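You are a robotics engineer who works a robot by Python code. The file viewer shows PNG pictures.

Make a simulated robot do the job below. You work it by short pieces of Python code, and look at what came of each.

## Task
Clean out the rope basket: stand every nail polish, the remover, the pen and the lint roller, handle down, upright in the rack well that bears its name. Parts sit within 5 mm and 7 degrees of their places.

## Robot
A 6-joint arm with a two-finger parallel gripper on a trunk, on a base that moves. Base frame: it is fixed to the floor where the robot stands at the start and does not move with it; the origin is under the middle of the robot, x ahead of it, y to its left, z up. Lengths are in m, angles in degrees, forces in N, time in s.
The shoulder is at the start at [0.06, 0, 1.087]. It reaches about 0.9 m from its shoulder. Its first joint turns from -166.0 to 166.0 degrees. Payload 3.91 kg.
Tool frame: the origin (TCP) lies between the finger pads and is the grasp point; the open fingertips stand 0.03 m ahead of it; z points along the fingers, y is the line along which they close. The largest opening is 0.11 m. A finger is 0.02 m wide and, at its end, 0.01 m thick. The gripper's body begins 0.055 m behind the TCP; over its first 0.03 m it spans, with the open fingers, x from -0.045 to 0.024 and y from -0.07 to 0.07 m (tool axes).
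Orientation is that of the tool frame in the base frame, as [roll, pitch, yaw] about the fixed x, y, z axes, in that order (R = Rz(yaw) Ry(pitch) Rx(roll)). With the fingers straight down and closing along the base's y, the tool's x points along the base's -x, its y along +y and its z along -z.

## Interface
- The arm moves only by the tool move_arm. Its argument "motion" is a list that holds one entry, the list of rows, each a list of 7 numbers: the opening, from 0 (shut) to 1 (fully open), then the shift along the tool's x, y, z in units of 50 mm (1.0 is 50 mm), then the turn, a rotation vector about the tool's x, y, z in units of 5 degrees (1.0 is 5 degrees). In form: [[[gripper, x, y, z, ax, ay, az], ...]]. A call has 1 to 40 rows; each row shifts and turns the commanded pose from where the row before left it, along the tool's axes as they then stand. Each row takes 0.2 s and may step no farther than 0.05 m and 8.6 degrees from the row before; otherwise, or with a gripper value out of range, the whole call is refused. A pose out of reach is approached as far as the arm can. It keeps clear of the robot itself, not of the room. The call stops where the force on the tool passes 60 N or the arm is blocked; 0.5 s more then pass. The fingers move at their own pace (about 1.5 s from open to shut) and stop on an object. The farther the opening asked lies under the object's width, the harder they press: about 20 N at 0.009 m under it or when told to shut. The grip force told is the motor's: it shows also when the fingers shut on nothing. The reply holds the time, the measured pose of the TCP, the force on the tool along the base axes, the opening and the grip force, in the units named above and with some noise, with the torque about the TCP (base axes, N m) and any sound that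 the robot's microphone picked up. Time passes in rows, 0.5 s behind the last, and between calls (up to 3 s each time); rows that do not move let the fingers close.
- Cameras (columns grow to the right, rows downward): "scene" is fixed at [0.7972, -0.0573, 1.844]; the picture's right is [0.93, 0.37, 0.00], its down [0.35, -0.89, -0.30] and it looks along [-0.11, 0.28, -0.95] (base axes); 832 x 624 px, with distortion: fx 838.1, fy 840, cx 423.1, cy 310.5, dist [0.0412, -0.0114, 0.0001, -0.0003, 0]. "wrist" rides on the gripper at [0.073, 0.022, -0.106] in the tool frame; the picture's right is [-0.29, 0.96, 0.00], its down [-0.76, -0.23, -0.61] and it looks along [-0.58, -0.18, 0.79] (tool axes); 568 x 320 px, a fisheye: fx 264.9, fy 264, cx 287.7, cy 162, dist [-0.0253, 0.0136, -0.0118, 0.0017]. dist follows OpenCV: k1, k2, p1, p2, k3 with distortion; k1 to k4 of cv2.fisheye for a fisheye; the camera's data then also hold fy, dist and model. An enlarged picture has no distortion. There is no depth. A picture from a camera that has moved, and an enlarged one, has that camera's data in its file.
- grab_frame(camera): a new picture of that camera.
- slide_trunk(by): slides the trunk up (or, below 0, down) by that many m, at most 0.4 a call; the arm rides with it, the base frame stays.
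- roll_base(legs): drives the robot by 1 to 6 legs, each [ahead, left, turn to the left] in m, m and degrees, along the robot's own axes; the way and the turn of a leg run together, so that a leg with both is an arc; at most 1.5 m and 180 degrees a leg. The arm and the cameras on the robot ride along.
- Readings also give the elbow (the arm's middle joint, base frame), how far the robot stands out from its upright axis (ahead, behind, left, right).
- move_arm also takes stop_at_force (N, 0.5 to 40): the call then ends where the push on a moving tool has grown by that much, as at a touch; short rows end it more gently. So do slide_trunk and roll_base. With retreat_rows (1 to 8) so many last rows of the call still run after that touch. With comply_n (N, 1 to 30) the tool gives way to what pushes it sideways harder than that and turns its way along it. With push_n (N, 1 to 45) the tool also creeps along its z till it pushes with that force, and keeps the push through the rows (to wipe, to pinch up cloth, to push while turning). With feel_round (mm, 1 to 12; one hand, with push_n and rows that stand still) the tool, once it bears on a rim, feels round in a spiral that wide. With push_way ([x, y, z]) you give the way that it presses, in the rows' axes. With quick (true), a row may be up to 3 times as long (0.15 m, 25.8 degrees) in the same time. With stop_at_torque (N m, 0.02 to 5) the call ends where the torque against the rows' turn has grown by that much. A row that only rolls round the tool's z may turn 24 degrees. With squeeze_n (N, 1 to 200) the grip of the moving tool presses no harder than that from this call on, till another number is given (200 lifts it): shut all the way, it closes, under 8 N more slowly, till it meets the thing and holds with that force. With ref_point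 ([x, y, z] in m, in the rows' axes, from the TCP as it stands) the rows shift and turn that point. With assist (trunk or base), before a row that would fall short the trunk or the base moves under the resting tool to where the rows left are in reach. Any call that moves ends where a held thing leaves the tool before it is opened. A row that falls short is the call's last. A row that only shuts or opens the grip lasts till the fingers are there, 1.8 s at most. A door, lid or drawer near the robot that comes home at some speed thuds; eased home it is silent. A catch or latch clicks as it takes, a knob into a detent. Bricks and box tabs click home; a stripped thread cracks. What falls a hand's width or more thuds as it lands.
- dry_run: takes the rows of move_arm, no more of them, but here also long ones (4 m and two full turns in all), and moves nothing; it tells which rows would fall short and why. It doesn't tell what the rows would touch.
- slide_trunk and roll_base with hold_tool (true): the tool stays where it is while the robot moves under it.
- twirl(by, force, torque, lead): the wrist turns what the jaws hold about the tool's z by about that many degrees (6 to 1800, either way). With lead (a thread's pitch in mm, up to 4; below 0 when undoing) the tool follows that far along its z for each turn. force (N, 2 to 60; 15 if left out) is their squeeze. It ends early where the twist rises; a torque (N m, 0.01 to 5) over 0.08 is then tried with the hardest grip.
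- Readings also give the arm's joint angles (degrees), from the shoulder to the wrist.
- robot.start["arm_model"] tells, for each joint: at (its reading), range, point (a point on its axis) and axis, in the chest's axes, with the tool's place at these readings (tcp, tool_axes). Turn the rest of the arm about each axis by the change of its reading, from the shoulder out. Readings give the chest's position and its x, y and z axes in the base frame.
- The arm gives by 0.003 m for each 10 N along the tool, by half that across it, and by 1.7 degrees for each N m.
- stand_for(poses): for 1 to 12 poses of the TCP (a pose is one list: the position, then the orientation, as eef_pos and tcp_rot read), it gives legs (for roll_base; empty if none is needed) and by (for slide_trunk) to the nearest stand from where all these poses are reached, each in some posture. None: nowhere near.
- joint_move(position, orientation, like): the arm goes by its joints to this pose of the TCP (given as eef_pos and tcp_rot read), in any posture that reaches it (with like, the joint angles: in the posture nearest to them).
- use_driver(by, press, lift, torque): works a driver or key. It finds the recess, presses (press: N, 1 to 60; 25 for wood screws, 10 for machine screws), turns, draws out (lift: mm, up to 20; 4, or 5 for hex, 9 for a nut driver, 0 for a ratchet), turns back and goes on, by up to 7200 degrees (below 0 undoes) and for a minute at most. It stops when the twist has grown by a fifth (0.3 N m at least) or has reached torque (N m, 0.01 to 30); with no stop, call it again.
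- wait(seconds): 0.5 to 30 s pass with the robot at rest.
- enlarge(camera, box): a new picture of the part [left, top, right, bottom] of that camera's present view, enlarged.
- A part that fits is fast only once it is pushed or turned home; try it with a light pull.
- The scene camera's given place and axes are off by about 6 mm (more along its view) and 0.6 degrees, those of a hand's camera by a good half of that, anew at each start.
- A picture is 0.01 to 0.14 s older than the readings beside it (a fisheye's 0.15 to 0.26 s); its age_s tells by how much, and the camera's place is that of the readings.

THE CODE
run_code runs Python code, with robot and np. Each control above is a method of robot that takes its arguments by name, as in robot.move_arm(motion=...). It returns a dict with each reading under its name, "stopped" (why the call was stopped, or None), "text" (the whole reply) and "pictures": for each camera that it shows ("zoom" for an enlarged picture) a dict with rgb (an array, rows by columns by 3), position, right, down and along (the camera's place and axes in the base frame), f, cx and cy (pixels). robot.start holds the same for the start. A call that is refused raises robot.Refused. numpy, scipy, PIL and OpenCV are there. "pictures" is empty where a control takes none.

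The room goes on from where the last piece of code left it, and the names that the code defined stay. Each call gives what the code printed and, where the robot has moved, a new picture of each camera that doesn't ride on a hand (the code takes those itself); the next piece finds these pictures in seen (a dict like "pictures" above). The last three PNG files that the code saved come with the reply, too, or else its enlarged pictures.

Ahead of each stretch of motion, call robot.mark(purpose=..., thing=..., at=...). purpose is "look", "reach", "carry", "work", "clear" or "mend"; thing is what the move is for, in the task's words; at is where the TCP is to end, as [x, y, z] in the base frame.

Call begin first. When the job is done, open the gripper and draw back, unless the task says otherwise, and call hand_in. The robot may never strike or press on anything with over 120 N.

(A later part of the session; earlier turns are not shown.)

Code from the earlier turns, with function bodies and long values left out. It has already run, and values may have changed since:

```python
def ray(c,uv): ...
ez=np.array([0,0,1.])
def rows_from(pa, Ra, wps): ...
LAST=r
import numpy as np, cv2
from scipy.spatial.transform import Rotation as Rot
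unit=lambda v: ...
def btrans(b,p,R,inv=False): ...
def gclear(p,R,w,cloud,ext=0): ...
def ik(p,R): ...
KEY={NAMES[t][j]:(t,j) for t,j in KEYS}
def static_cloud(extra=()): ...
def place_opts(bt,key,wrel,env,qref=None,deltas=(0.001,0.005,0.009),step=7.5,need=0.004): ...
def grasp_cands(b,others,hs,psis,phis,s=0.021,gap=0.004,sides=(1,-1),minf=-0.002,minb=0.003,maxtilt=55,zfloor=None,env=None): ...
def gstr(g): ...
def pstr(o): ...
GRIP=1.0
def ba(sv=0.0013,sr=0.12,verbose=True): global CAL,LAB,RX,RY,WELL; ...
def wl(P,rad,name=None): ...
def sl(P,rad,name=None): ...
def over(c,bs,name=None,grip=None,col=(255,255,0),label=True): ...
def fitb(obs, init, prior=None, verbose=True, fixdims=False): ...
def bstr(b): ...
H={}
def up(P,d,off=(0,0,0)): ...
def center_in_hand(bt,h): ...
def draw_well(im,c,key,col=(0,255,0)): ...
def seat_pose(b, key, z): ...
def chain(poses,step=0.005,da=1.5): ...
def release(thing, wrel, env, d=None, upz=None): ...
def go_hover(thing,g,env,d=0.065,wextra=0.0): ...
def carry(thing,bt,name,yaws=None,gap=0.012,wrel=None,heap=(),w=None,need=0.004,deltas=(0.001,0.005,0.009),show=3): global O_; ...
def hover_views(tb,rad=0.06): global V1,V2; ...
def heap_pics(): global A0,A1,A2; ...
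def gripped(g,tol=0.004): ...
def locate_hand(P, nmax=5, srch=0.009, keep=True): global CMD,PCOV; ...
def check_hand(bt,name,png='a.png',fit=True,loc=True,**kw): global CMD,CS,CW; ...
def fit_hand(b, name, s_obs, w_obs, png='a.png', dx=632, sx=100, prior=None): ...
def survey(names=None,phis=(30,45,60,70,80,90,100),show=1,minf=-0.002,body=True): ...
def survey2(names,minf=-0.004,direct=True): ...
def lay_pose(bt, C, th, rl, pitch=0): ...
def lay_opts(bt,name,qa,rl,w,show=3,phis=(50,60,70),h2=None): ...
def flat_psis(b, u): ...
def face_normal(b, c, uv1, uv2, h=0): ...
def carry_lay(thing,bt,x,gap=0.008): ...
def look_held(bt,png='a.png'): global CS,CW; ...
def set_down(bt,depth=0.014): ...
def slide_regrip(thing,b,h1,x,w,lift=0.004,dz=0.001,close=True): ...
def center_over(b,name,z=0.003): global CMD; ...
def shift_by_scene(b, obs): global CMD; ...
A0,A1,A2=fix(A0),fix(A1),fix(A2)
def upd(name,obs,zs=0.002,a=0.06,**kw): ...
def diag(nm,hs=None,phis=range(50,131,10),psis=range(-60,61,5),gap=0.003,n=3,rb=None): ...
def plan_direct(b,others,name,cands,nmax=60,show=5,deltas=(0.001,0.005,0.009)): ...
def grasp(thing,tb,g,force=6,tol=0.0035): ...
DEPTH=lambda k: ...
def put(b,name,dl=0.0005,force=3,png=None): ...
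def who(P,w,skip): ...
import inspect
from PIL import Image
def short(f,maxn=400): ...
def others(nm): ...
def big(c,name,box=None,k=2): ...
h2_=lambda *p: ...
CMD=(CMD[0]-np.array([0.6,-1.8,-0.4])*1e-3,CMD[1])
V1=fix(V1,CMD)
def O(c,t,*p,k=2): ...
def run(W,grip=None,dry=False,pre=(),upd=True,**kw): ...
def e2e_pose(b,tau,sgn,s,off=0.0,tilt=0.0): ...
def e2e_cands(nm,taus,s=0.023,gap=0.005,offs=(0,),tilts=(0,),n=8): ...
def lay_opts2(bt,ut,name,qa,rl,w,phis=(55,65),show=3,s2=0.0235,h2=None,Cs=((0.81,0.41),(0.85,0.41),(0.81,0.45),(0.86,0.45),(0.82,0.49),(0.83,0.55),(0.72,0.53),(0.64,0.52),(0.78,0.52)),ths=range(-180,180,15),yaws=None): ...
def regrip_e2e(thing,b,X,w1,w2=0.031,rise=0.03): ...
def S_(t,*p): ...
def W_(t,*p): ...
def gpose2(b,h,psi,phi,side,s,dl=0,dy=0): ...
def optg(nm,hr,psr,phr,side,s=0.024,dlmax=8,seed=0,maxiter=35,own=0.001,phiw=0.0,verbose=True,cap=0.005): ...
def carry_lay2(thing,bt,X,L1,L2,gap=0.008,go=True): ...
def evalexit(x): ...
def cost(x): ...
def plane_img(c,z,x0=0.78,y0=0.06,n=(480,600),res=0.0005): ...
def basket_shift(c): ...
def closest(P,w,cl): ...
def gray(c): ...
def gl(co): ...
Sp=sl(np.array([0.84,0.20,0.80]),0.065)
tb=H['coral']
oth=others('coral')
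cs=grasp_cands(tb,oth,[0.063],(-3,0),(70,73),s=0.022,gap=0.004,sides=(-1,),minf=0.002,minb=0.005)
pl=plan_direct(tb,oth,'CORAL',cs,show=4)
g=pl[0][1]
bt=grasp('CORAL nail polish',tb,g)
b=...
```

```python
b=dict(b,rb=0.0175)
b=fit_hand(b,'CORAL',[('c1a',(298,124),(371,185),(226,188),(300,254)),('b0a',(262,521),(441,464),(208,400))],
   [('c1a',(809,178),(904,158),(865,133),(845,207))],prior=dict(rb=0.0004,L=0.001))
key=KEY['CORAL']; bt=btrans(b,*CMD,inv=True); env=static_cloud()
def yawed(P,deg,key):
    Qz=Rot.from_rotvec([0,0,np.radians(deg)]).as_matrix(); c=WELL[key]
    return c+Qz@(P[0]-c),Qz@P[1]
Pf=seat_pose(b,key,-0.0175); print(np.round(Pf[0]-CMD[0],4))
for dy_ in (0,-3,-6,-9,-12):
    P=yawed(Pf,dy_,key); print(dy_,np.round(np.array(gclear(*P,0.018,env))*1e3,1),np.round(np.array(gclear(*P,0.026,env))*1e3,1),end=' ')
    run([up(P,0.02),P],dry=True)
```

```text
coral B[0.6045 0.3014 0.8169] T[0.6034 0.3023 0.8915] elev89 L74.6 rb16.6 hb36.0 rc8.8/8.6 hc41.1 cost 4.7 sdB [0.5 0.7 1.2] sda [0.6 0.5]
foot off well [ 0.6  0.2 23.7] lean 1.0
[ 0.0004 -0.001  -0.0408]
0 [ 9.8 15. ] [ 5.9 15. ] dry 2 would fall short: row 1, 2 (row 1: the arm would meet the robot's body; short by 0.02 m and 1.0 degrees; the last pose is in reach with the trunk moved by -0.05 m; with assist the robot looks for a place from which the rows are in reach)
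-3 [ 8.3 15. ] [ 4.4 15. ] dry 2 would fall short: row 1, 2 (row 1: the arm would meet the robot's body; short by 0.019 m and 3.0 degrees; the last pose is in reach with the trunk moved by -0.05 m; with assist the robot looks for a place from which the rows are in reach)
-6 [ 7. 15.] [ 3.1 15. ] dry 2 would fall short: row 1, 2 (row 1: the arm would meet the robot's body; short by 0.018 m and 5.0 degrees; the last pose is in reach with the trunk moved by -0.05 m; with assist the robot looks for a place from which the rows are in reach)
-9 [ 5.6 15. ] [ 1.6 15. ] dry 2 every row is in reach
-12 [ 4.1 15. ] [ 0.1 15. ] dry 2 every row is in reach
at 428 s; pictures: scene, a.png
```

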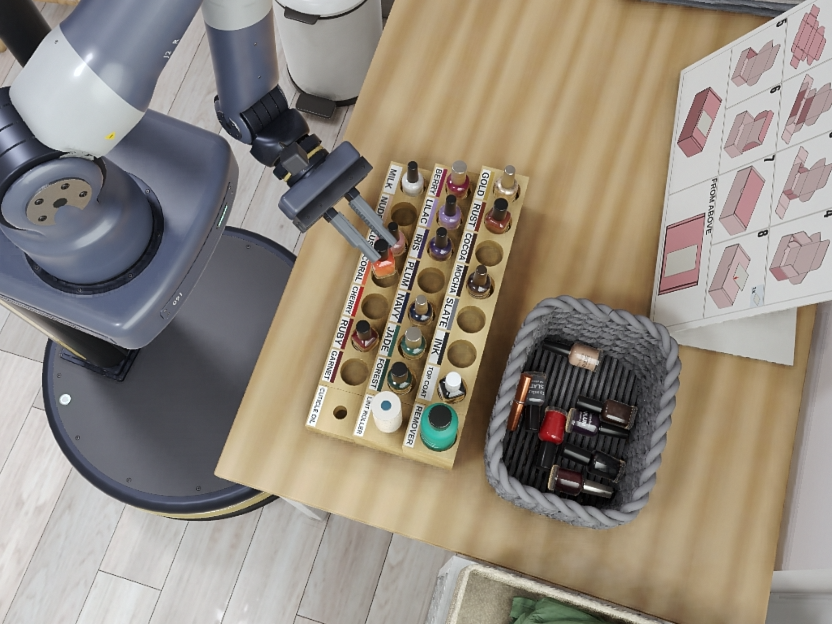

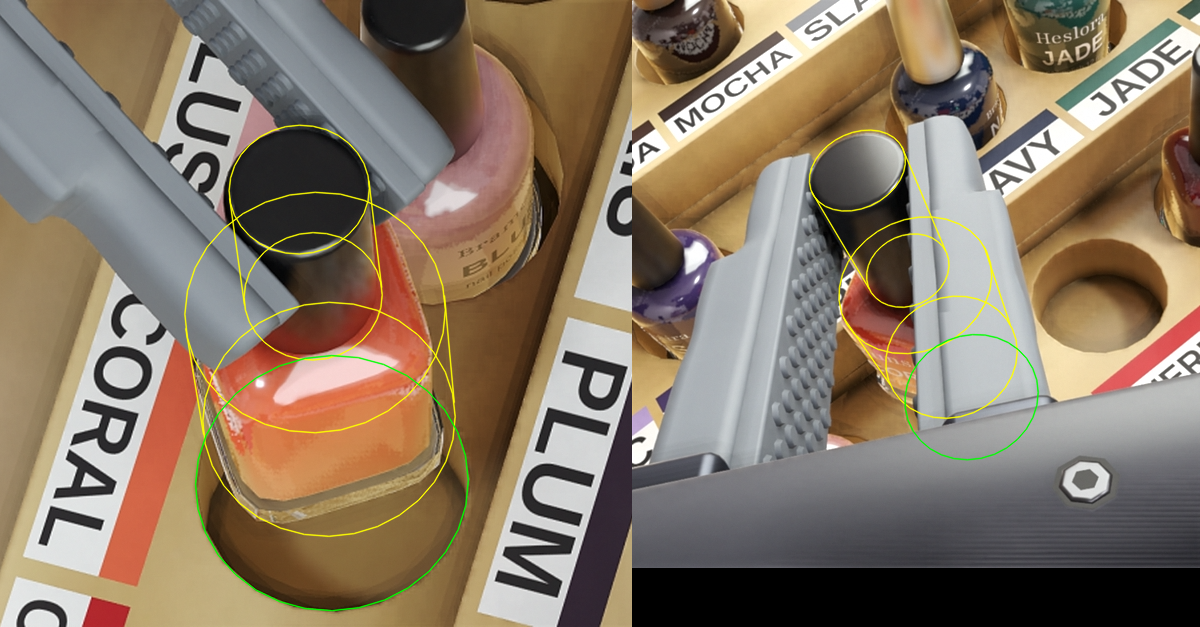

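```python
h0=(b['B']-WELL[key])[2]
A_=yawed(seat_pose(b,key,0.003),-10,key); Am=yawed(seat_pose(b,key,h0-0.003),-9,key)
W=chain([Am,up(A_,0.002),A_],0.006,3.0); print(len(W),np.round(A_[0]-CMD[0],4))
if run(W,dry=True) and run([A_,up(A_,-0.0215)],dry=True):
    robot.mark(purpose='carry',thing='CORAL nail polish',at=(A_[0]-ez*0.0205).tolist())
    run(W+[W[-1]],upd=False)
    locate_hand(WELL[key]); b=btrans(bt,*CMD); print(np.round((b['B']-WELL[key])*1e3,1))
    CS=sl(WELL[key]+ez*0.004,0.026)
    Image.fromarray(draw_well(over(CS,[b],label=False),CS,key)).save('b.png')
```

```text
8 [ 0.0022  0.0024 -0.0203]
dry 8 every row is in reach
dry 2 every row is in reach
t 429.9 stop: None | p [0.5832, 0.3127, 0.8712] F [-0.5, -0.2, -0.1] w 0.0172 gf 20.4 q [-59, 63, 119, -89, 69, 3] cz 1.0863
    dev mm [-1.9 -1.   1.4] deg [-0.03 -0.21 -0.08]
labels 6 cost 0.7 hand-cmd [-2.  -0.8  1.6] hand-meas [-0.1  0.2  0.2] sd [0.2 0.3 0.3]
[-1.9 -0.7  4.7]
at 430 s; pictures: scene, b.png
```

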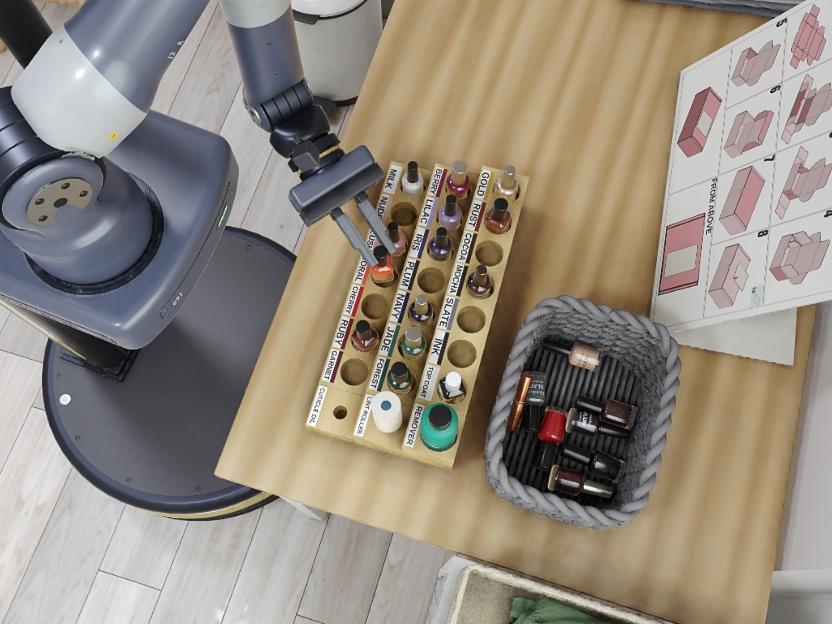

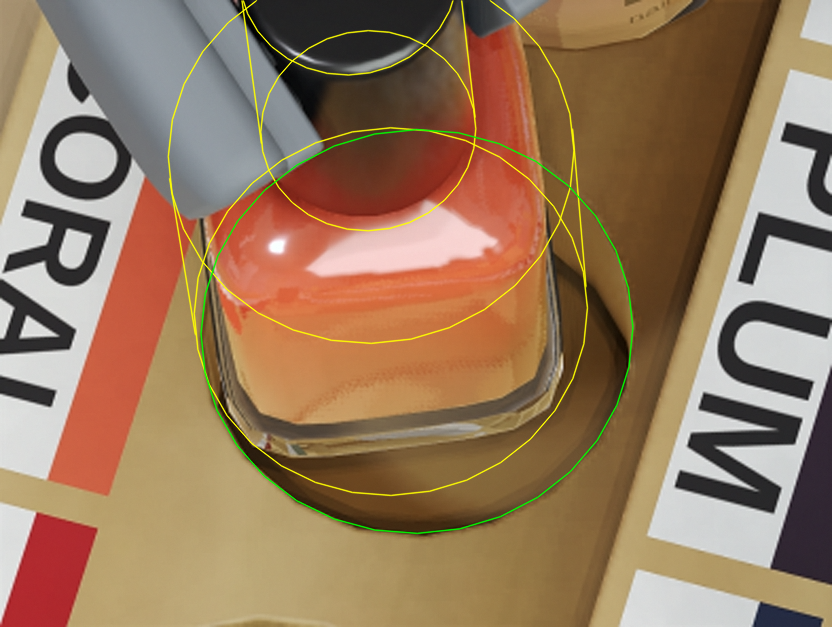

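```python
b=dict(b,rb=0.0175)
b=shift_by_scene(b,[(CS,'b0',(383,291))])
print(np.round((b['B']-WELL[key])*1e3,1))
b=center_over(b,'CORAL',z=0.002)
CS=sl(WELL[key]+ez*0.004,0.026)
Image.fromarray(draw_well(over(CS,[b],label=False),CS,key)).save('b.png')
```

```text
shift [-1.2  1.4  0. ]
[-3.1  0.6  4.7]
t 430.8 stop: None | p [0.5869, 0.3124, 0.8685] F [0.1, -0.5, -1.5] w 0.0172 gf 20.4 q [-58, 64, 119, -90, 69, 3] cz 1.0863
    dev mm [ 2.6 -1.5  0.2] deg [ 0.03 -0.24  0.02]
labels 6 cost 0.2 hand-cmd [ 1.9 -0.8  0.2] hand-meas [-0.7  0.7 -0. ] sd [0.2 0.3 0.3]
foot off well [ 2.  -0.7  2.2] lean 0.1
at 431 s; pictures: scene, b.png
```

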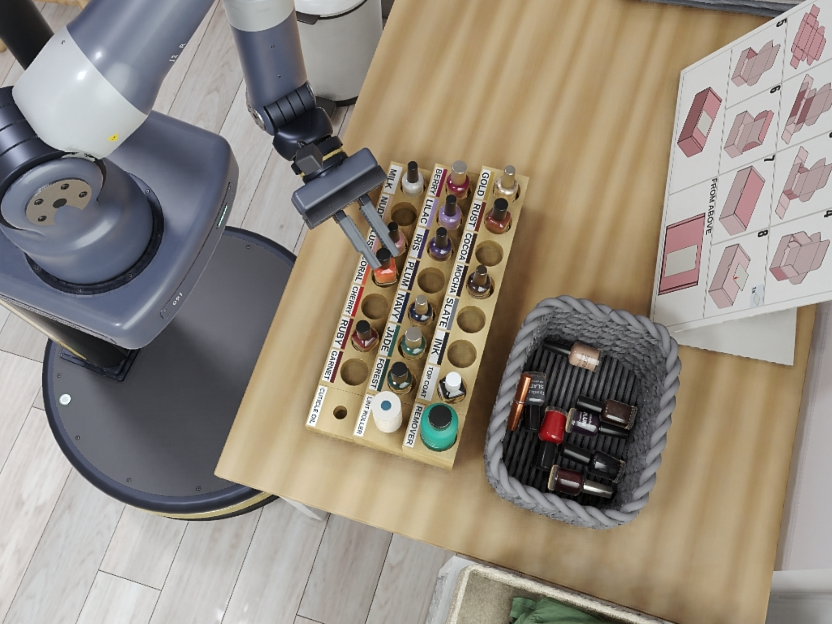

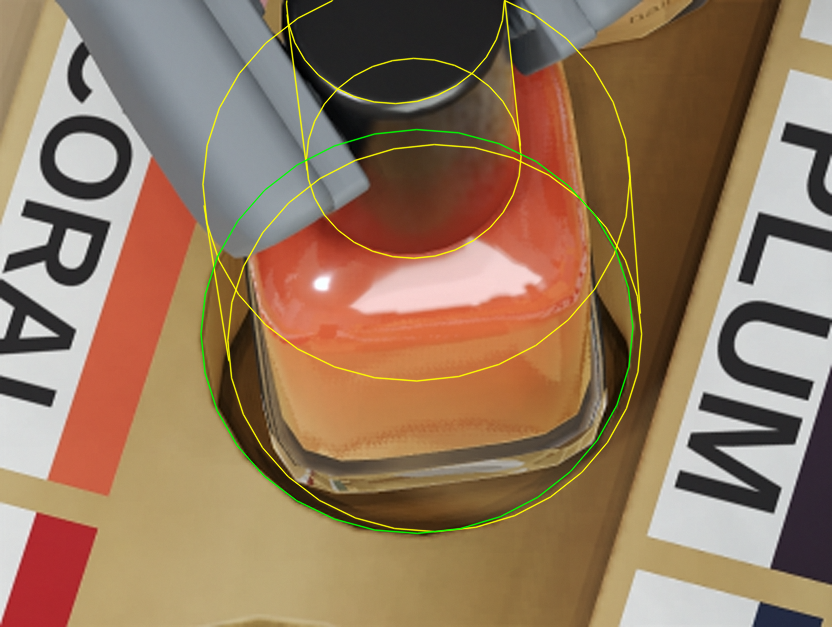

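```python
b=shift_by_scene(b,[(CS,'b0',(428,327))])
print(np.round((b['B']-WELL[key])*1e3,1))
r=put(b,'CORAL',dl=0.0005,png='a.png'); print(r[0])
```

```text
shift [-0.8  0.6  0. ]
[ 1.2 -0.1  2.2]
t 432.5 stop: None | p [0.5872, 0.3128, 0.8477] F [-0.7, -0.3, -0.4] w 0.0172 gf 19.8 q [-58, 67, 117, -91, 69, 4] cz 1.0863
    dev mm [ 2.3 -1.  -1. ] deg [-0.17  0.28  0.04]
foot [  0.    0.  -17.5]
True
at 433 s; pictures: scene, a.png
```

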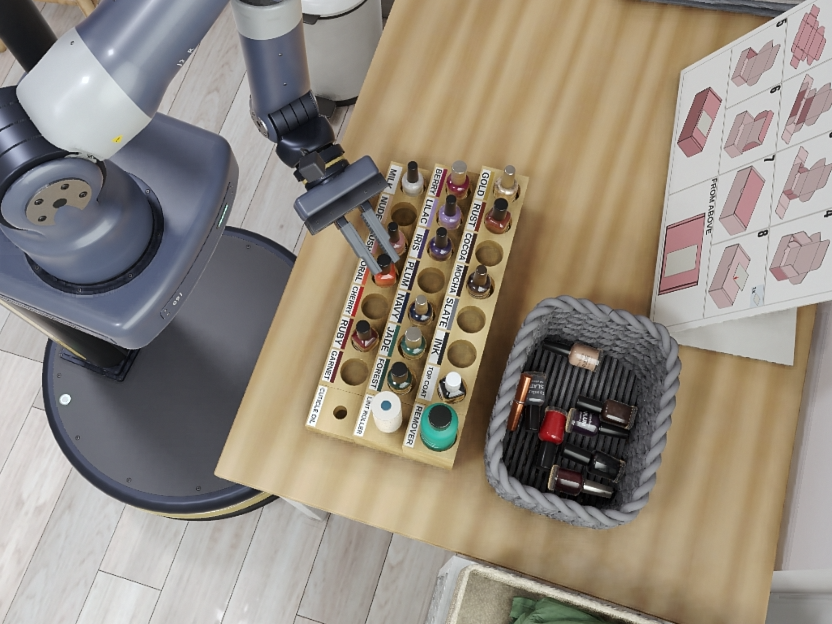

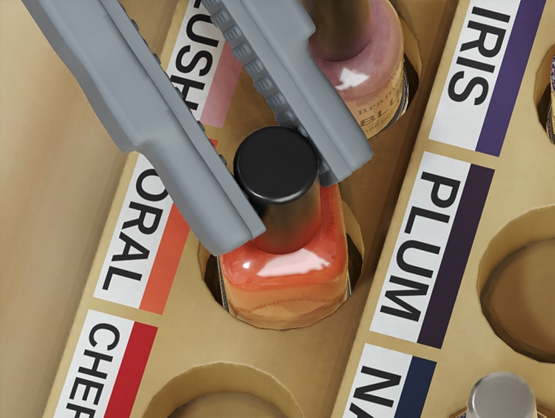

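```python
upd('cherry',[(A2,'b0',(278,18),(417,52)),(A2,'c0',(247,214),(346,238)),(A2,'c1',(214,378),(309,396))],zs=0.0005,L=0.001,a=0.03)
upd('ink',[(A2,'c1',(403,224),(371,313)),(A2,'c0',(567,284),(534,376)),(A2,'b0',(783,352),(735,482))],zs=0.0005,a=0.03,L=0.002)
upd('slate',[(A2,'c1',(146,150),(235,149)),(A2,'cs',(152,30),(240,30)),(A1,'c0',(-12,484),(78,487))],zs=0.0005,a=0.03,L=0.002)
def reach_ok(P,hs=(0.10,0.04,0.02,0.0),verbose=False):
    wp=[(P[0]+ez*h_,P[1],GRIP) for h_ in hs]
    t_=robot.dry_run(motion=rows_from(CMD,wp))['text']
    if verbose: print(t_)
    if 'every row is in reach' in t_: return True
    import re
    m=re.search(r'row ([\d, ]+)',t_); rows=[int(x) for x in re.findall(r'\d+',m.group(1))] if m else [9]
    return max(rows)<2
for nm,phs in (('cherry',range(65,101,5)),('ink',range(55,96,5))):
    tb=H[nm]; oth=others(nm)
    cs=grasp_cands(tb,oth,[0.056,0.060,0.064,0.068],range(-30,31,5),phs,s=0.0235,gap=0.0025,minf=-0.0015,minb=0.003)
    print(nm,len(cs))
    for c in cs[:3]: print('  ',gstr(c))
    for c in sorted(cs,key=lambda c:c['phi']-c['sc']*0.1)[:3]: print('  low',gstr(c))
    pl=plan_direct(tb,oth,nm.upper(),sorted(cs,key=lambda c:-c['sc']+0.1*c['phi']),show=6)
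    print([reach_ok((x[2]['p'],x[2]['R'])) for x in pl[:6]])
```

```text
cherry B[0.8764 0.2144 0.7805] T[0.8831 0.1391 0.7847] elev3 L75.8 rb14.1 hb35.8 rc9.9/9.3 hc41.6 cost 2.9 sdB [0.6 1.3 0.8] sda [0.6 1.9]
ink B[0.9765 0.1716 0.7797] T[0.8986 0.1718 0.7828] elev2 L77.9 rb14.8 hb35.8 rc9.6/9.3 hc43.8 cost 0.8 sdB [0.9 0.5 0.7] sda [0.6 1.7]
slate B[0.8339 0.2514 0.779 ] T[0.8552 0.1803 0.7791] elev0 L74.1 rb14.8 hb38.0 rc8.7/8.8 hc42.2 cost 0.2 sdB [1.1 1.9 0.8] sda [1.  1.7]
cherry 0
no direct plan of 0
[]
ink 24
   h68 psi-20 phi80 side1 tilt21 w24 fs15.0 fo-0.7 db14.3 q[-6, 74, 52, -27, 51, -160] sc7.9
   h68 psi-20 phi75 side1 tilt23 w24 fs15.0 fo-0.7 db15.0 q[-6, 72, 57, -31, 44, -156] sc7.8
   h68 psi-20 phi95 side-1 tilt21 w24 fs15.0 fo-0.7 db8.8 q[-6, 84, 29, -20, 77, 12] sc7.8
  low h64 psi-20 phi70 side1 tilt26 w24 fs15.0 fo-1.1 db12.4 q[-6, 71, 61, -36, 37, -150] sc7.2
  low h68 psi-15 phi70 side1 tilt23 w24 fs15.0 fo-1.3 db9.3 q[-5, 69, 63, -29, 33, -156] sc7.0
  low h68 psi-20 phi70 side1 tilt26 w24 fs15.0 fo-1.0 db8.6 q[-6, 70, 63, -37, 36, -150] sc7.0
5.4 h68 psi-20 phi70 side1 tilt26 w24 fs15.0 fo-1.0 db8.6 q[-6, 70, 63, -37, 36, -150] sc7.0 || yaw-100 dl9 df15.0 db6.7 wd0.55 q[-27, 70, 64, -50, 100, 144] sc6.2
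5.3 h68 psi-15 phi70 side1 tilt23 w24 fs15.0 fo-1.3 db9.3 q[-5, 69, 63, -29, 33, -156] sc7.0 || yaw-100 dl9 df15.0 db6.7 wd0.55 q[-27, 70, 64, -50, 100, 144] sc6.2
5.0 h68 psi-10 phi70 side1 tilt20 w24 fs15.0 fo-1.4 db8.9 q[-3, 69, 64, -20, 31, -164] sc6.9 || yaw-100 dl9 df15.0 db6.7 wd0.55 q[-27, 70, 64, -50, 100, 144] sc6.2
Traceback (most recent call last):
  File "code202", line 19, in <module>
    print([reach_ok((x[2]['p'],x[2]['R'])) for x in pl[:6]])
           ~~~~~~~~^^^^^^^^^^^^^^^^^^^^^^^
  File "code202", line 6, in reach_ok
    t_=robot.dry_run(motion=rows_from(CMD,wp))['text']
                            ~~~~~~~~~^^^^^^^^
TypeError: rows_from() missing 1 required positional argument: 'wps'
at 433 s; pictures: none, as the robot has not moved
```

```python
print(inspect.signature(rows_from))
def reach_ok(P,hs=(0.10,0.04,0.02,0.0),verbose=False):
    import re
    wp=[(P[0]+ez*h_,P[1],GRIP) for h_ in hs]
    t_=robot.dry_run(motion=rows_from(*CMD,wp))['text']
    if verbose: print(t_)
    if 'every row is in reach' in t_: return True
    m=re.search(r'row ([\d, ]+)',t_); rows=[int(x) for x in re.findall(r'\d+',m.group(1))] if m else [9]
    return max(rows)<2
print(reach_ok(up(CMD,0.01),verbose=True))
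GI=optg('ink',(0.054,0.072),(-25,25),(80,115),-1,s=0.023,dlmax=3)
GI2=optg('ink',(0.012,0.03),(-8,8),(60,110),-1,s=0.023,dlmax=2)
for side in (1,-1): optg('garnet',(0.05,0.07),(-10,45),(80,125),side,dlmax=3); optg('garnet',(0.008,0.03),(-10,45),(60,125),side,dlmax=3)
```

```text
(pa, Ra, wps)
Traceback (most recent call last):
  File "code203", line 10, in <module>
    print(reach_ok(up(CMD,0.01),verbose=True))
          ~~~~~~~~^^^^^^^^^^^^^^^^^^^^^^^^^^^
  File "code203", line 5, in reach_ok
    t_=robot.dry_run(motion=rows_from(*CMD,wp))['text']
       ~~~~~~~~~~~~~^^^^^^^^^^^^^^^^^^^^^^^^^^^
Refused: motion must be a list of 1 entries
at 433 s; pictures: none, as the robot has not moved
```

```python
def reach_ok(P,hs=(0.10,0.04,0.02,0.0),verbose=False):
    import re
    wp=[(P[0]+ez*h_,P[1],GRIP) for h_ in hs]
    t_=robot.dry_run(motion=[rows_from(*CMD,wp)])['text']
    if verbose: print(t_)
    if 'every row is in reach' in t_: return True
    m=re.search(r'row ([\d, ]+)',t_); rows=[int(x) for x in re.findall(r'\d+',m.group(1))] if m else [9]
    return max(rows)<2
print(reach_ok(up(CMD,0.01),verbose=True))
GI=optg('ink',(0.054,0.072),(-25,25),(80,115),-1,s=0.023,dlmax=3)
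GI2=optg('ink',(0.012,0.03),(-8,8),(60,110),-1,s=0.023,dlmax=2)
for side in (1,-1): optg('garnet',(0.05,0.07),(-10,45),(80,125),side,dlmax=3); optg('garnet',(0.008,0.03),(-10,45),(60,125),side,dlmax=3)
```

```text
every row is in reach
True
ink h71 psi1 phi94 side-1 dl0 dy0.9 w21.9 | oth 0.6 wall 15.0 body 9.9 own 0.6 floor 9.2 [ 1. 81. 33.  1. 72. -2.] {'garnet': 0.6, 'plum': 1.3, 'cherry': 2.3}
ink h30 psi1 phi77 side-1 dl0 dy1.9 w32.2 | oth -0.6 wall 15.0 body 6.1 own -0.6 floor 6.7 [ 1. 77. 44.  2. 49. -2.] {'garnet': -0.6, 'plum': 4.4}
garnet h50 psi20 phi97 side1 dl2 dy-2.6 w17.1 | oth -1.7 wall 10.3 body 4.8 own -1.7 floor 2.5 [ -3.  79.  42. -25.  53.  10.] {'ink': -1.7}
garnet h13 psi17 phi83 side1 dl0 dy-0.7 w30.2 | oth -0.6 wall 5.1 body 1.8 own -0.6 floor 1.1 [ -2.  82.  34. -18.  71.   3.] {'ink': -0.6, 'cherry': 6.9}
garnet h50 psi22 phi102 side-1 dl-3 dy3.0 w17.5 | oth -1.9 wall 9.8 body 6.8 own -1.9 floor 1.5 [  -3.   76.   48.  -30.   46. -164.] {'ink': -1.9}
garnet h8 psi21 phi98 side-1 dl-3 dy0.5 w30.2 | oth -0.8 wall 5.6 body 7.0 own -0.9 floor -0.7 [  -3.   72.   56.  -29.   45. -163.] {'ink': -0.8, 'cherry': 0.2}
at 433 s; pictures: scene
```

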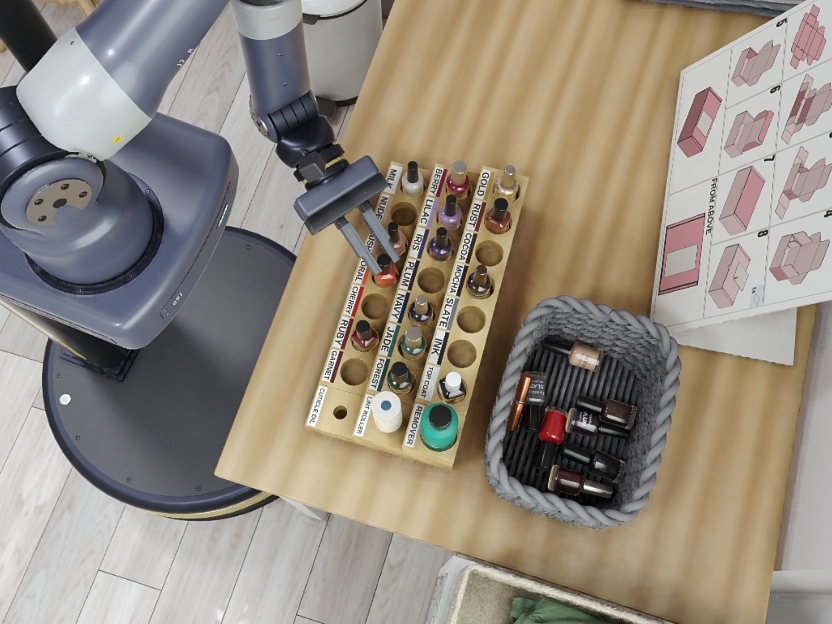

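```python
tb=H['ink']
p,R=gpose2(tb,0.059,0,94,-1,0.0235,0,0.0015)
g=dict(p=p,R=R,w=0.0245,r=0.0095,h=0.059,psi=0,phi=94,side=-1,s=0.0235,q=ik(p,R))
print(who((p,R),g['w'],'xx'))
release('CORAL nail polish',0.0235,static_cloud())
go_hover('INK nail polish',g,static_cloud(list(H.values())),d=0.028)
hover_views(dict(tb,B=tb['B']+tb['a']*0.018),0.042)
over(V1,[H[k] for k in('ink','plum','garnet','cherry')],'b.png',grip=(g['p'],g['R'],g['w']),label=False)
big(V1,'c.png')
```

```text
({'ink': 1.2, 'garnet': -1.5, 'plum': 1.0}, array([15. ,  6.2]))
draw back (0.05, 0.045) [ 4.  11.5 15.  15.  15. ]
t 434.7 stop: None | p [0.5466, 0.338, 0.9104] F [0.0, -0.8, 0.4] w 0.0243 gf 0.1 q [-68, 55, 121, -78, 70, -4] cz 1.0863
    dev mm [ 1.  -1.2 -1.5] deg [-0.19  0.33  0.09]
rows 22 clear finger 11.0@1.00 body 11.8@1.00 held 15.0@0.00 arm 98.2@1.00 badq 0
dry 22 every row is in reach
t 439.5 stop: None | p [0.9239, 0.1726, 0.8346] F [-0.1, 1.4, 0.2] w 0.0243 gf 0.1 q [1, 80, 29, 0, 77, -1] cz 1.0865
    dev mm [ 0.2 -1.6  0.4] deg [ 0.04 -0.16 -0.02]
at 440 s; pictures: scene, a.png, b.png, c.png
```

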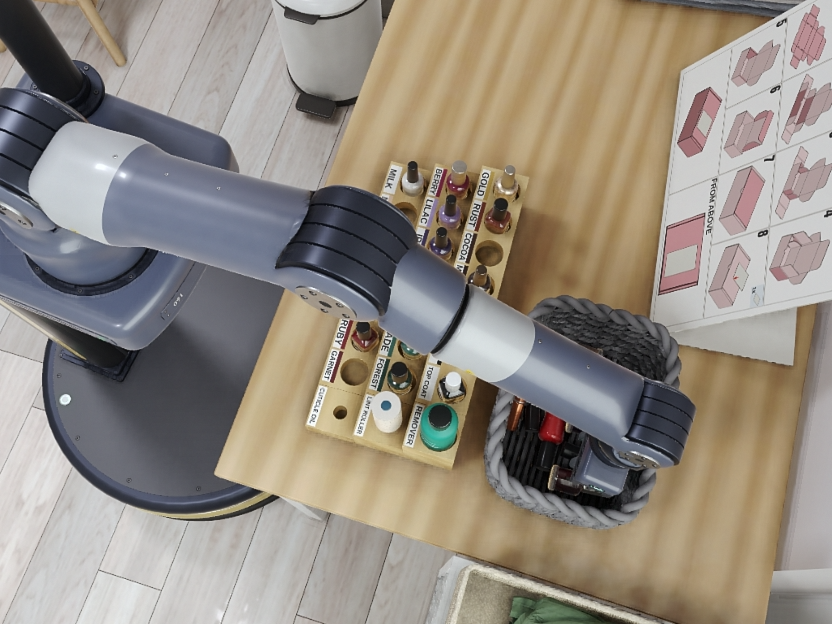

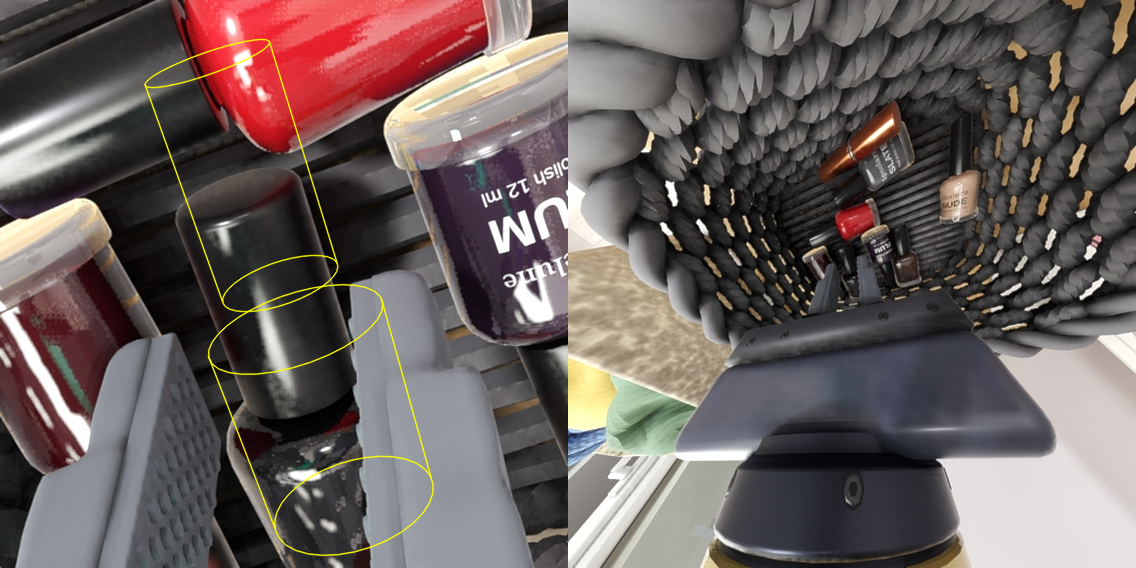

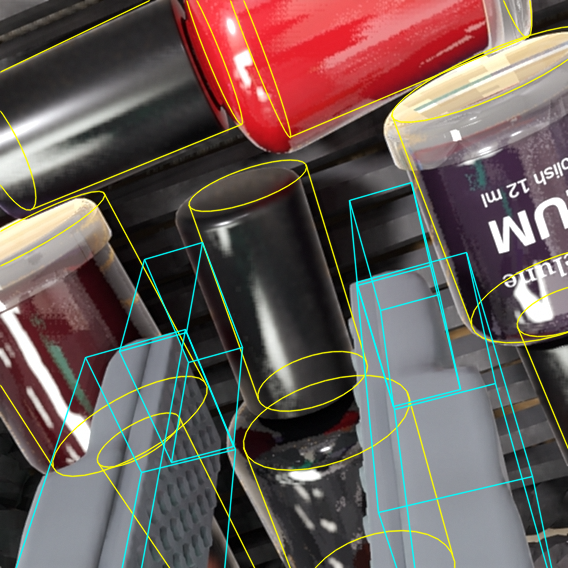

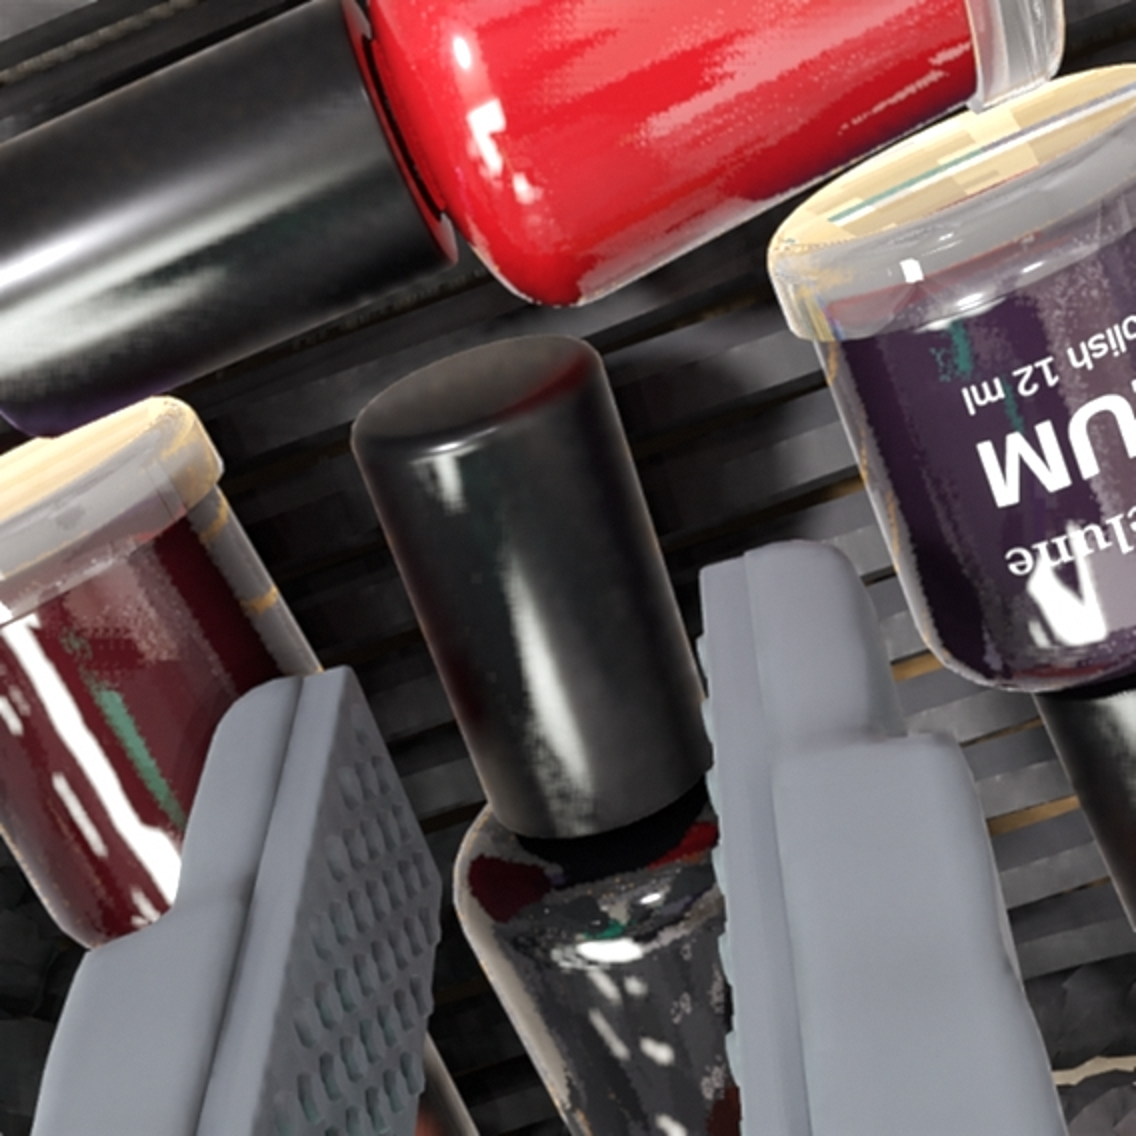

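```python
def edge_y(c,uv,zc,r,sgn):
    # lateral tool-y of the equator edge of a level cylinder (axis along tool x) whose outline passes through pixel uv
    d=ray(c,uv); o=np.array(c['position']); Rt=CMD[1]; 
    yv=unit(np.cross(ez,Rt[:,0]))*np.sign(np.cross(ez,Rt[:,0])@Rt[:,1]); 
    o2=np.array([(o-CMD[0])@yv,o[2]]); d2=unit(np.array([d@yv,d[2]])); n=np.array([-d2[1],d2[0]]); n*=np.sign(n[0])
    # centre (yc,zc): n.(C-o)= -sgn*r
    yc=o2[0]+(-sgn*r-n[1]*(zc-o2[1]))/n[0]
    t_=((zc-o[2])/d[2]); xx=(o+d*t_-CMD[0])@Rt[:,0]
    return round((yc+sgn*r)*1e3,1),round(xx*1e3,1)
for lab,uv,zc,r_,sg in (('cap left',(380,520),.782,.0095,-1),('cap left',(478,775),.782,.0095,-1),('cap right',(620,410),.782,.0095,1),('cap right',(690,670),.782,.0095,1),
    ('garnet',(230,510),.7805,.0145,1),('garnet',(315,660),.7805,.0145,1),('garnet foot',(215,455),.7805,.0155,1),('plum',(830,380),.7805,.0145,-1),('plum',(910,610),.7805,.0145,-1)):
    print(lab,edge_y(V1,(uv[0]/2,uv[1]/2),zc,r_,sg))
print(LAST['width'],np.round((g['p']-CMD[0])@CMD[1]*1e3,1))
```

```text
cap left (np.float64(-12.2), np.float64(10.2))
cap left (np.float64(-11.8), np.float64(-12.7))
cap right (np.float64(8.1), np.float64(13.3))
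cap right (np.float64(7.6), np.float64(-8.5))
garnet (np.float64(-24.6), np.float64(13.7))
garnet (np.float64(-22.6), np.float64(0.0))
garnet foot (np.float64(-24.1), np.float64(18.1))
plum (np.float64(24.1), np.float64(10.5))
plum (np.float64(25.9), np.float64(-9.2))
0.0243 [ 0.2  1.5 28.4]
at 440 s; pictures: none, as the robot has not moved
```

```python
R=CMD[1]; z=R[:,2]
Pm=(CMD[0]+R[:,0]*0.006+z*0.0185,R); Pg=(Pm[0]+z*0.0105,R)
robot.mark(purpose='reach',thing='INK nail polish',at=Pg[0].tolist())
ok=run(chain([Pm],0.005),0.0243/0.11,stop_at_force=5,upd=False)
print('short1',(Pm[0]-CMD[0])@z*1e3)
if ok:
    ok=run([CMD,CMD]+chain([Pg],0.004),[0.0335/0.11,0.027/0.11]+[0.027/0.11]*len(chain([Pg],0.004)),stop_at_force=7,upd=False)
    print('short2',(Pg[0]-CMD[0])@z*1e3)
CW=wl(tb['B']+tb['a']*0.058,0.042); big(CW,'a.png')
```

```text
t 440.9 stop: None | p [0.9165, 0.1725, 0.8135] F [0.5, 0.1, 0.0] w 0.0239 gf 0.0 q [1, 81, 31, 0, 74, -1] cz 1.0865
    dev mm [ 1.5  0.5 -2.4] deg [ 0.01 -0.01 -0.01]
short1 0.0
t 442.6 stop: None | p [0.9152, 0.1732, 0.8051] F [0.0, -0.3, 0.3] w 0.0269 gf 0.0 q [1, 82, 31, 0, 73, -1] cz 1.0865
    dev mm [ 1.3  1.1 -1. ] deg [-0.13  0.08 -0.  ]
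short2 0.0
at 443 s; pictures: scene, a.png
```

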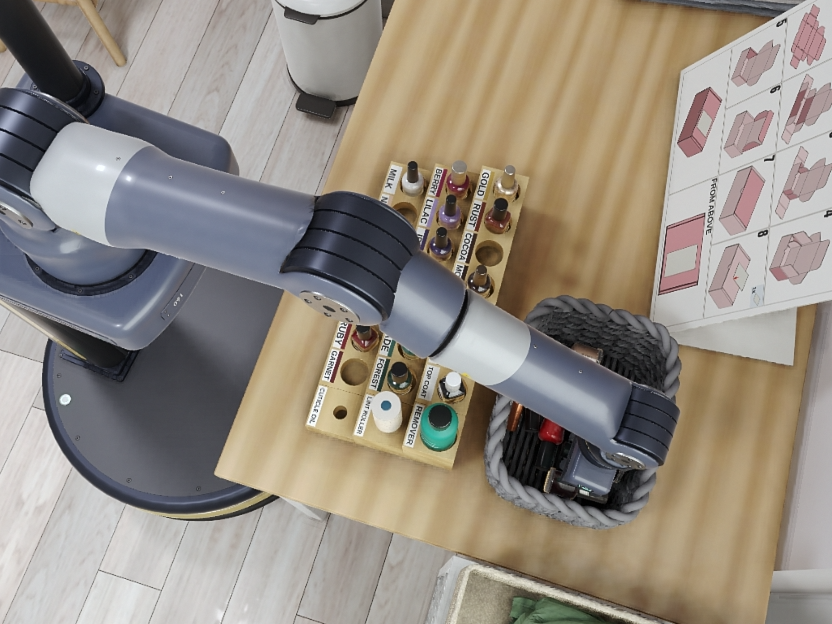

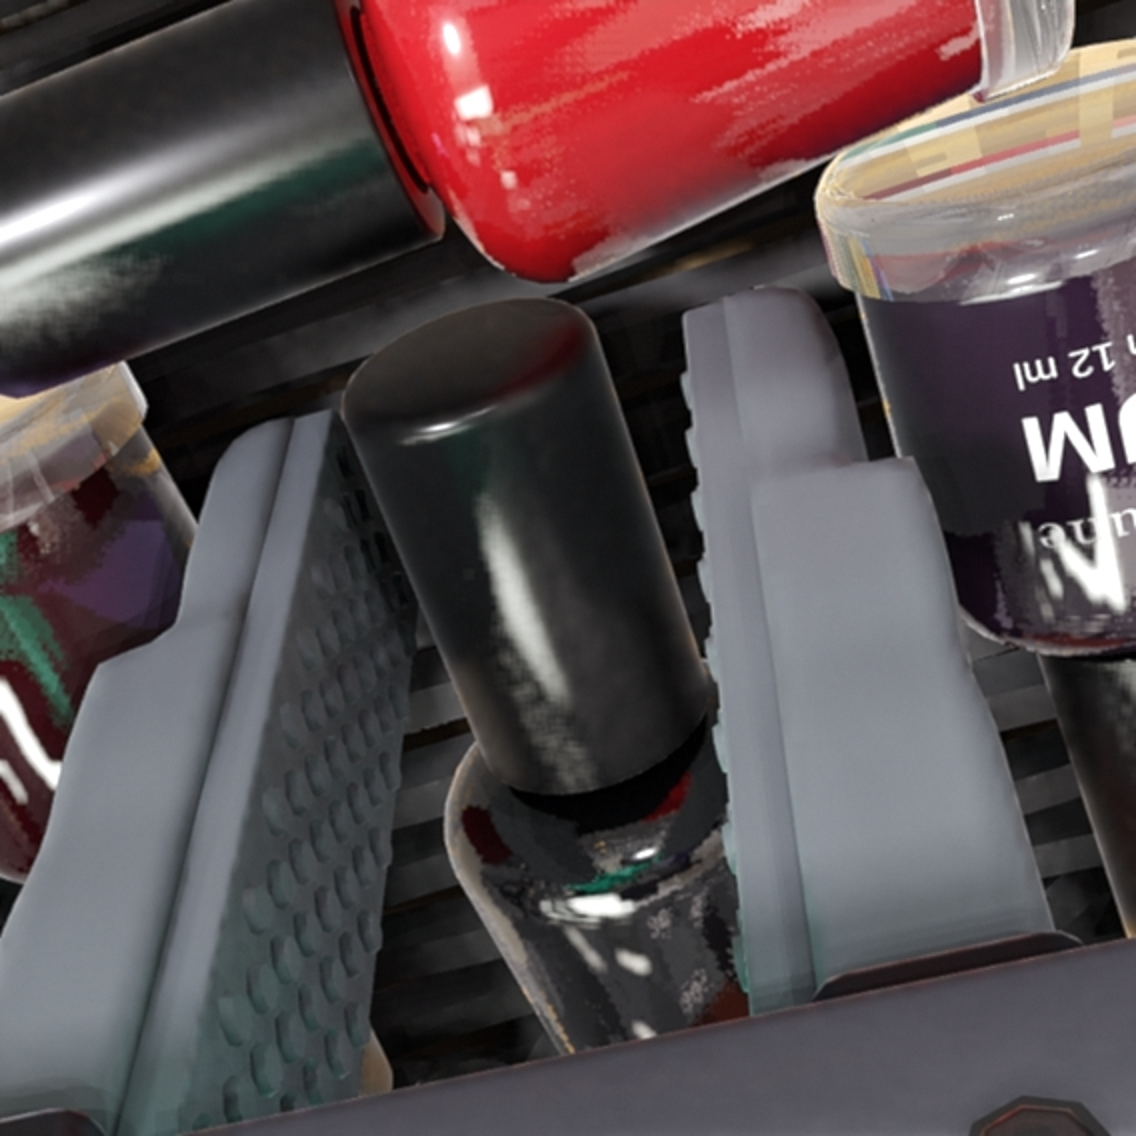

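```python
run([CMD],0.0,upd=False)
tb['sq']=False
bt=center_in_hand(btrans(tb,*CMD,inv=True),0.064); print(np.round(bt['B']*1e3,1),np.round(bt['a'],2))
H.pop('ink')
print([pstr(o) for o in place_opts(bt,KEY['INK'],0.027,static_cloud())[:3]])
XS=lay_opts(bt,'INK',ik(*CMD),0.0153,0.03,phis=(50,58,65),show=6)
```

```text
t 443.4 stop: None | p [0.9152, 0.1733, 0.8055] F [0.9, -1.5, 0.4] w 0.0183 gf 19.9 q [1, 82, 31, 0, 74, -1] cz 1.0865
    mean force: [-0.01, 0.02, 0.04]
    dev mm [ 1.5  1.1 -0.2] deg [0.13 0.31 0.01]
[-64.6   0.   18.9] [1.   0.   0.07]
[]
lay 11.1 (0.83, 0.55) -180 [-36.  79.  40.   2.  65.  34.] phi2 65 [-42.  70.  66. -34.  30.  70.] yaw-30 dl1 df14.0 db15.0 wd0.31 q[-27, 54, 115, -118, 59, -11] sc12.5
lay 10.6 (0.76, 0.57) -165 [-40.  72.  56.   2.  56.  24.] phi2 65 [-46.  65.  80. -43.  19.  69.] yaw-30 dl1 df14.0 db15.0 wd0.31 q[-27, 54, 115, -118, 59, -11] sc12.5
lay 10.5 (0.83, 0.55) 165 [-36.  80.  38.   3.  65.  49.] phi2 65 [-45.  73.  58. -34.  41.  83.] yaw-30 dl1 df14.0 db15.0 wd0.31 q[-27, 54, 115, -118, 59, -11] sc12.5
lay 10.2 (0.76, 0.57) -180 [-41.  72.  54.   3.  56.  39.] phi2 65 [-49.  66.  74. -42.  29.  84.] yaw-30 dl1 df14.0 db15.0 wd0.31 q[-27, 54, 115, -118, 59, -11] sc12.5
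lay 10.2 (0.83, 0.55) -90 [-32.  80.  36.  -4.  66. -57.] phi2 58 [ -20.   76.   55.   43.   47. -100.] yaw-120 dl1 df15.0 db11.1 wd0.59 q[-21, 71, 55, -34, 103, -32] sc12.5
lay 10.0 (0.83, 0.55) -180 [-36.  79.  40.   2.  65.  34.] phi2 58 [-44.  70.  69. -54.  27.  90.] yaw-30 dl1 df13.5 db15.0 wd0.32 q[-25, 50, 115, -115, 50, -16] sc12.5
at 443 s; pictures: scene
```

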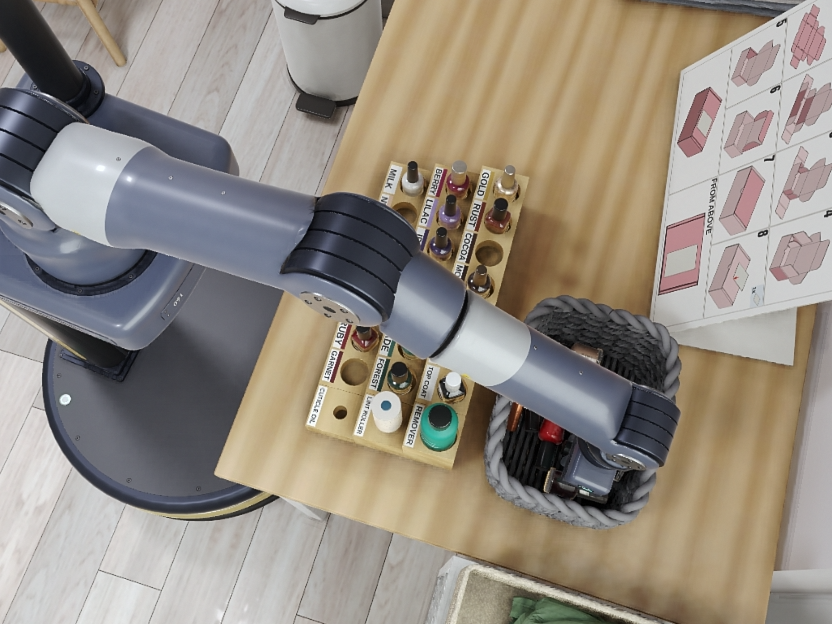

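```python
X=XS[0]
L1=(CMD[0]+np.array([-0.004,0.0,0.04]),CMD[1]); L2=(CMD[0]+np.array([-0.018,0.03,0.135]),CMD[1])
if carry_lay2('INK nail polish',bt,X,L1,L2):
    b=look_held(bt); heap_pics()
```

```text
rows 14 0.0 j clear finger 15.0@0.00 body 9.6@0.00 held 2.2@0.00 arm 74.7@0.00 badq 0
dry 14 every row is in reach
t 447.1 stop: None | p [0.7871, 0.5514, 0.8057] F [0.6, 0.6, -1.0] w 0.0183 gf 20.3 q [-36, 78, 40, 2, 66, 34] cz 1.0873
    dev mm [ 0.2  0.9 -0.2] deg [-0.11  0.12  0.16]
at 447 s; pictures: scene, a.png, b.png, c.png
```

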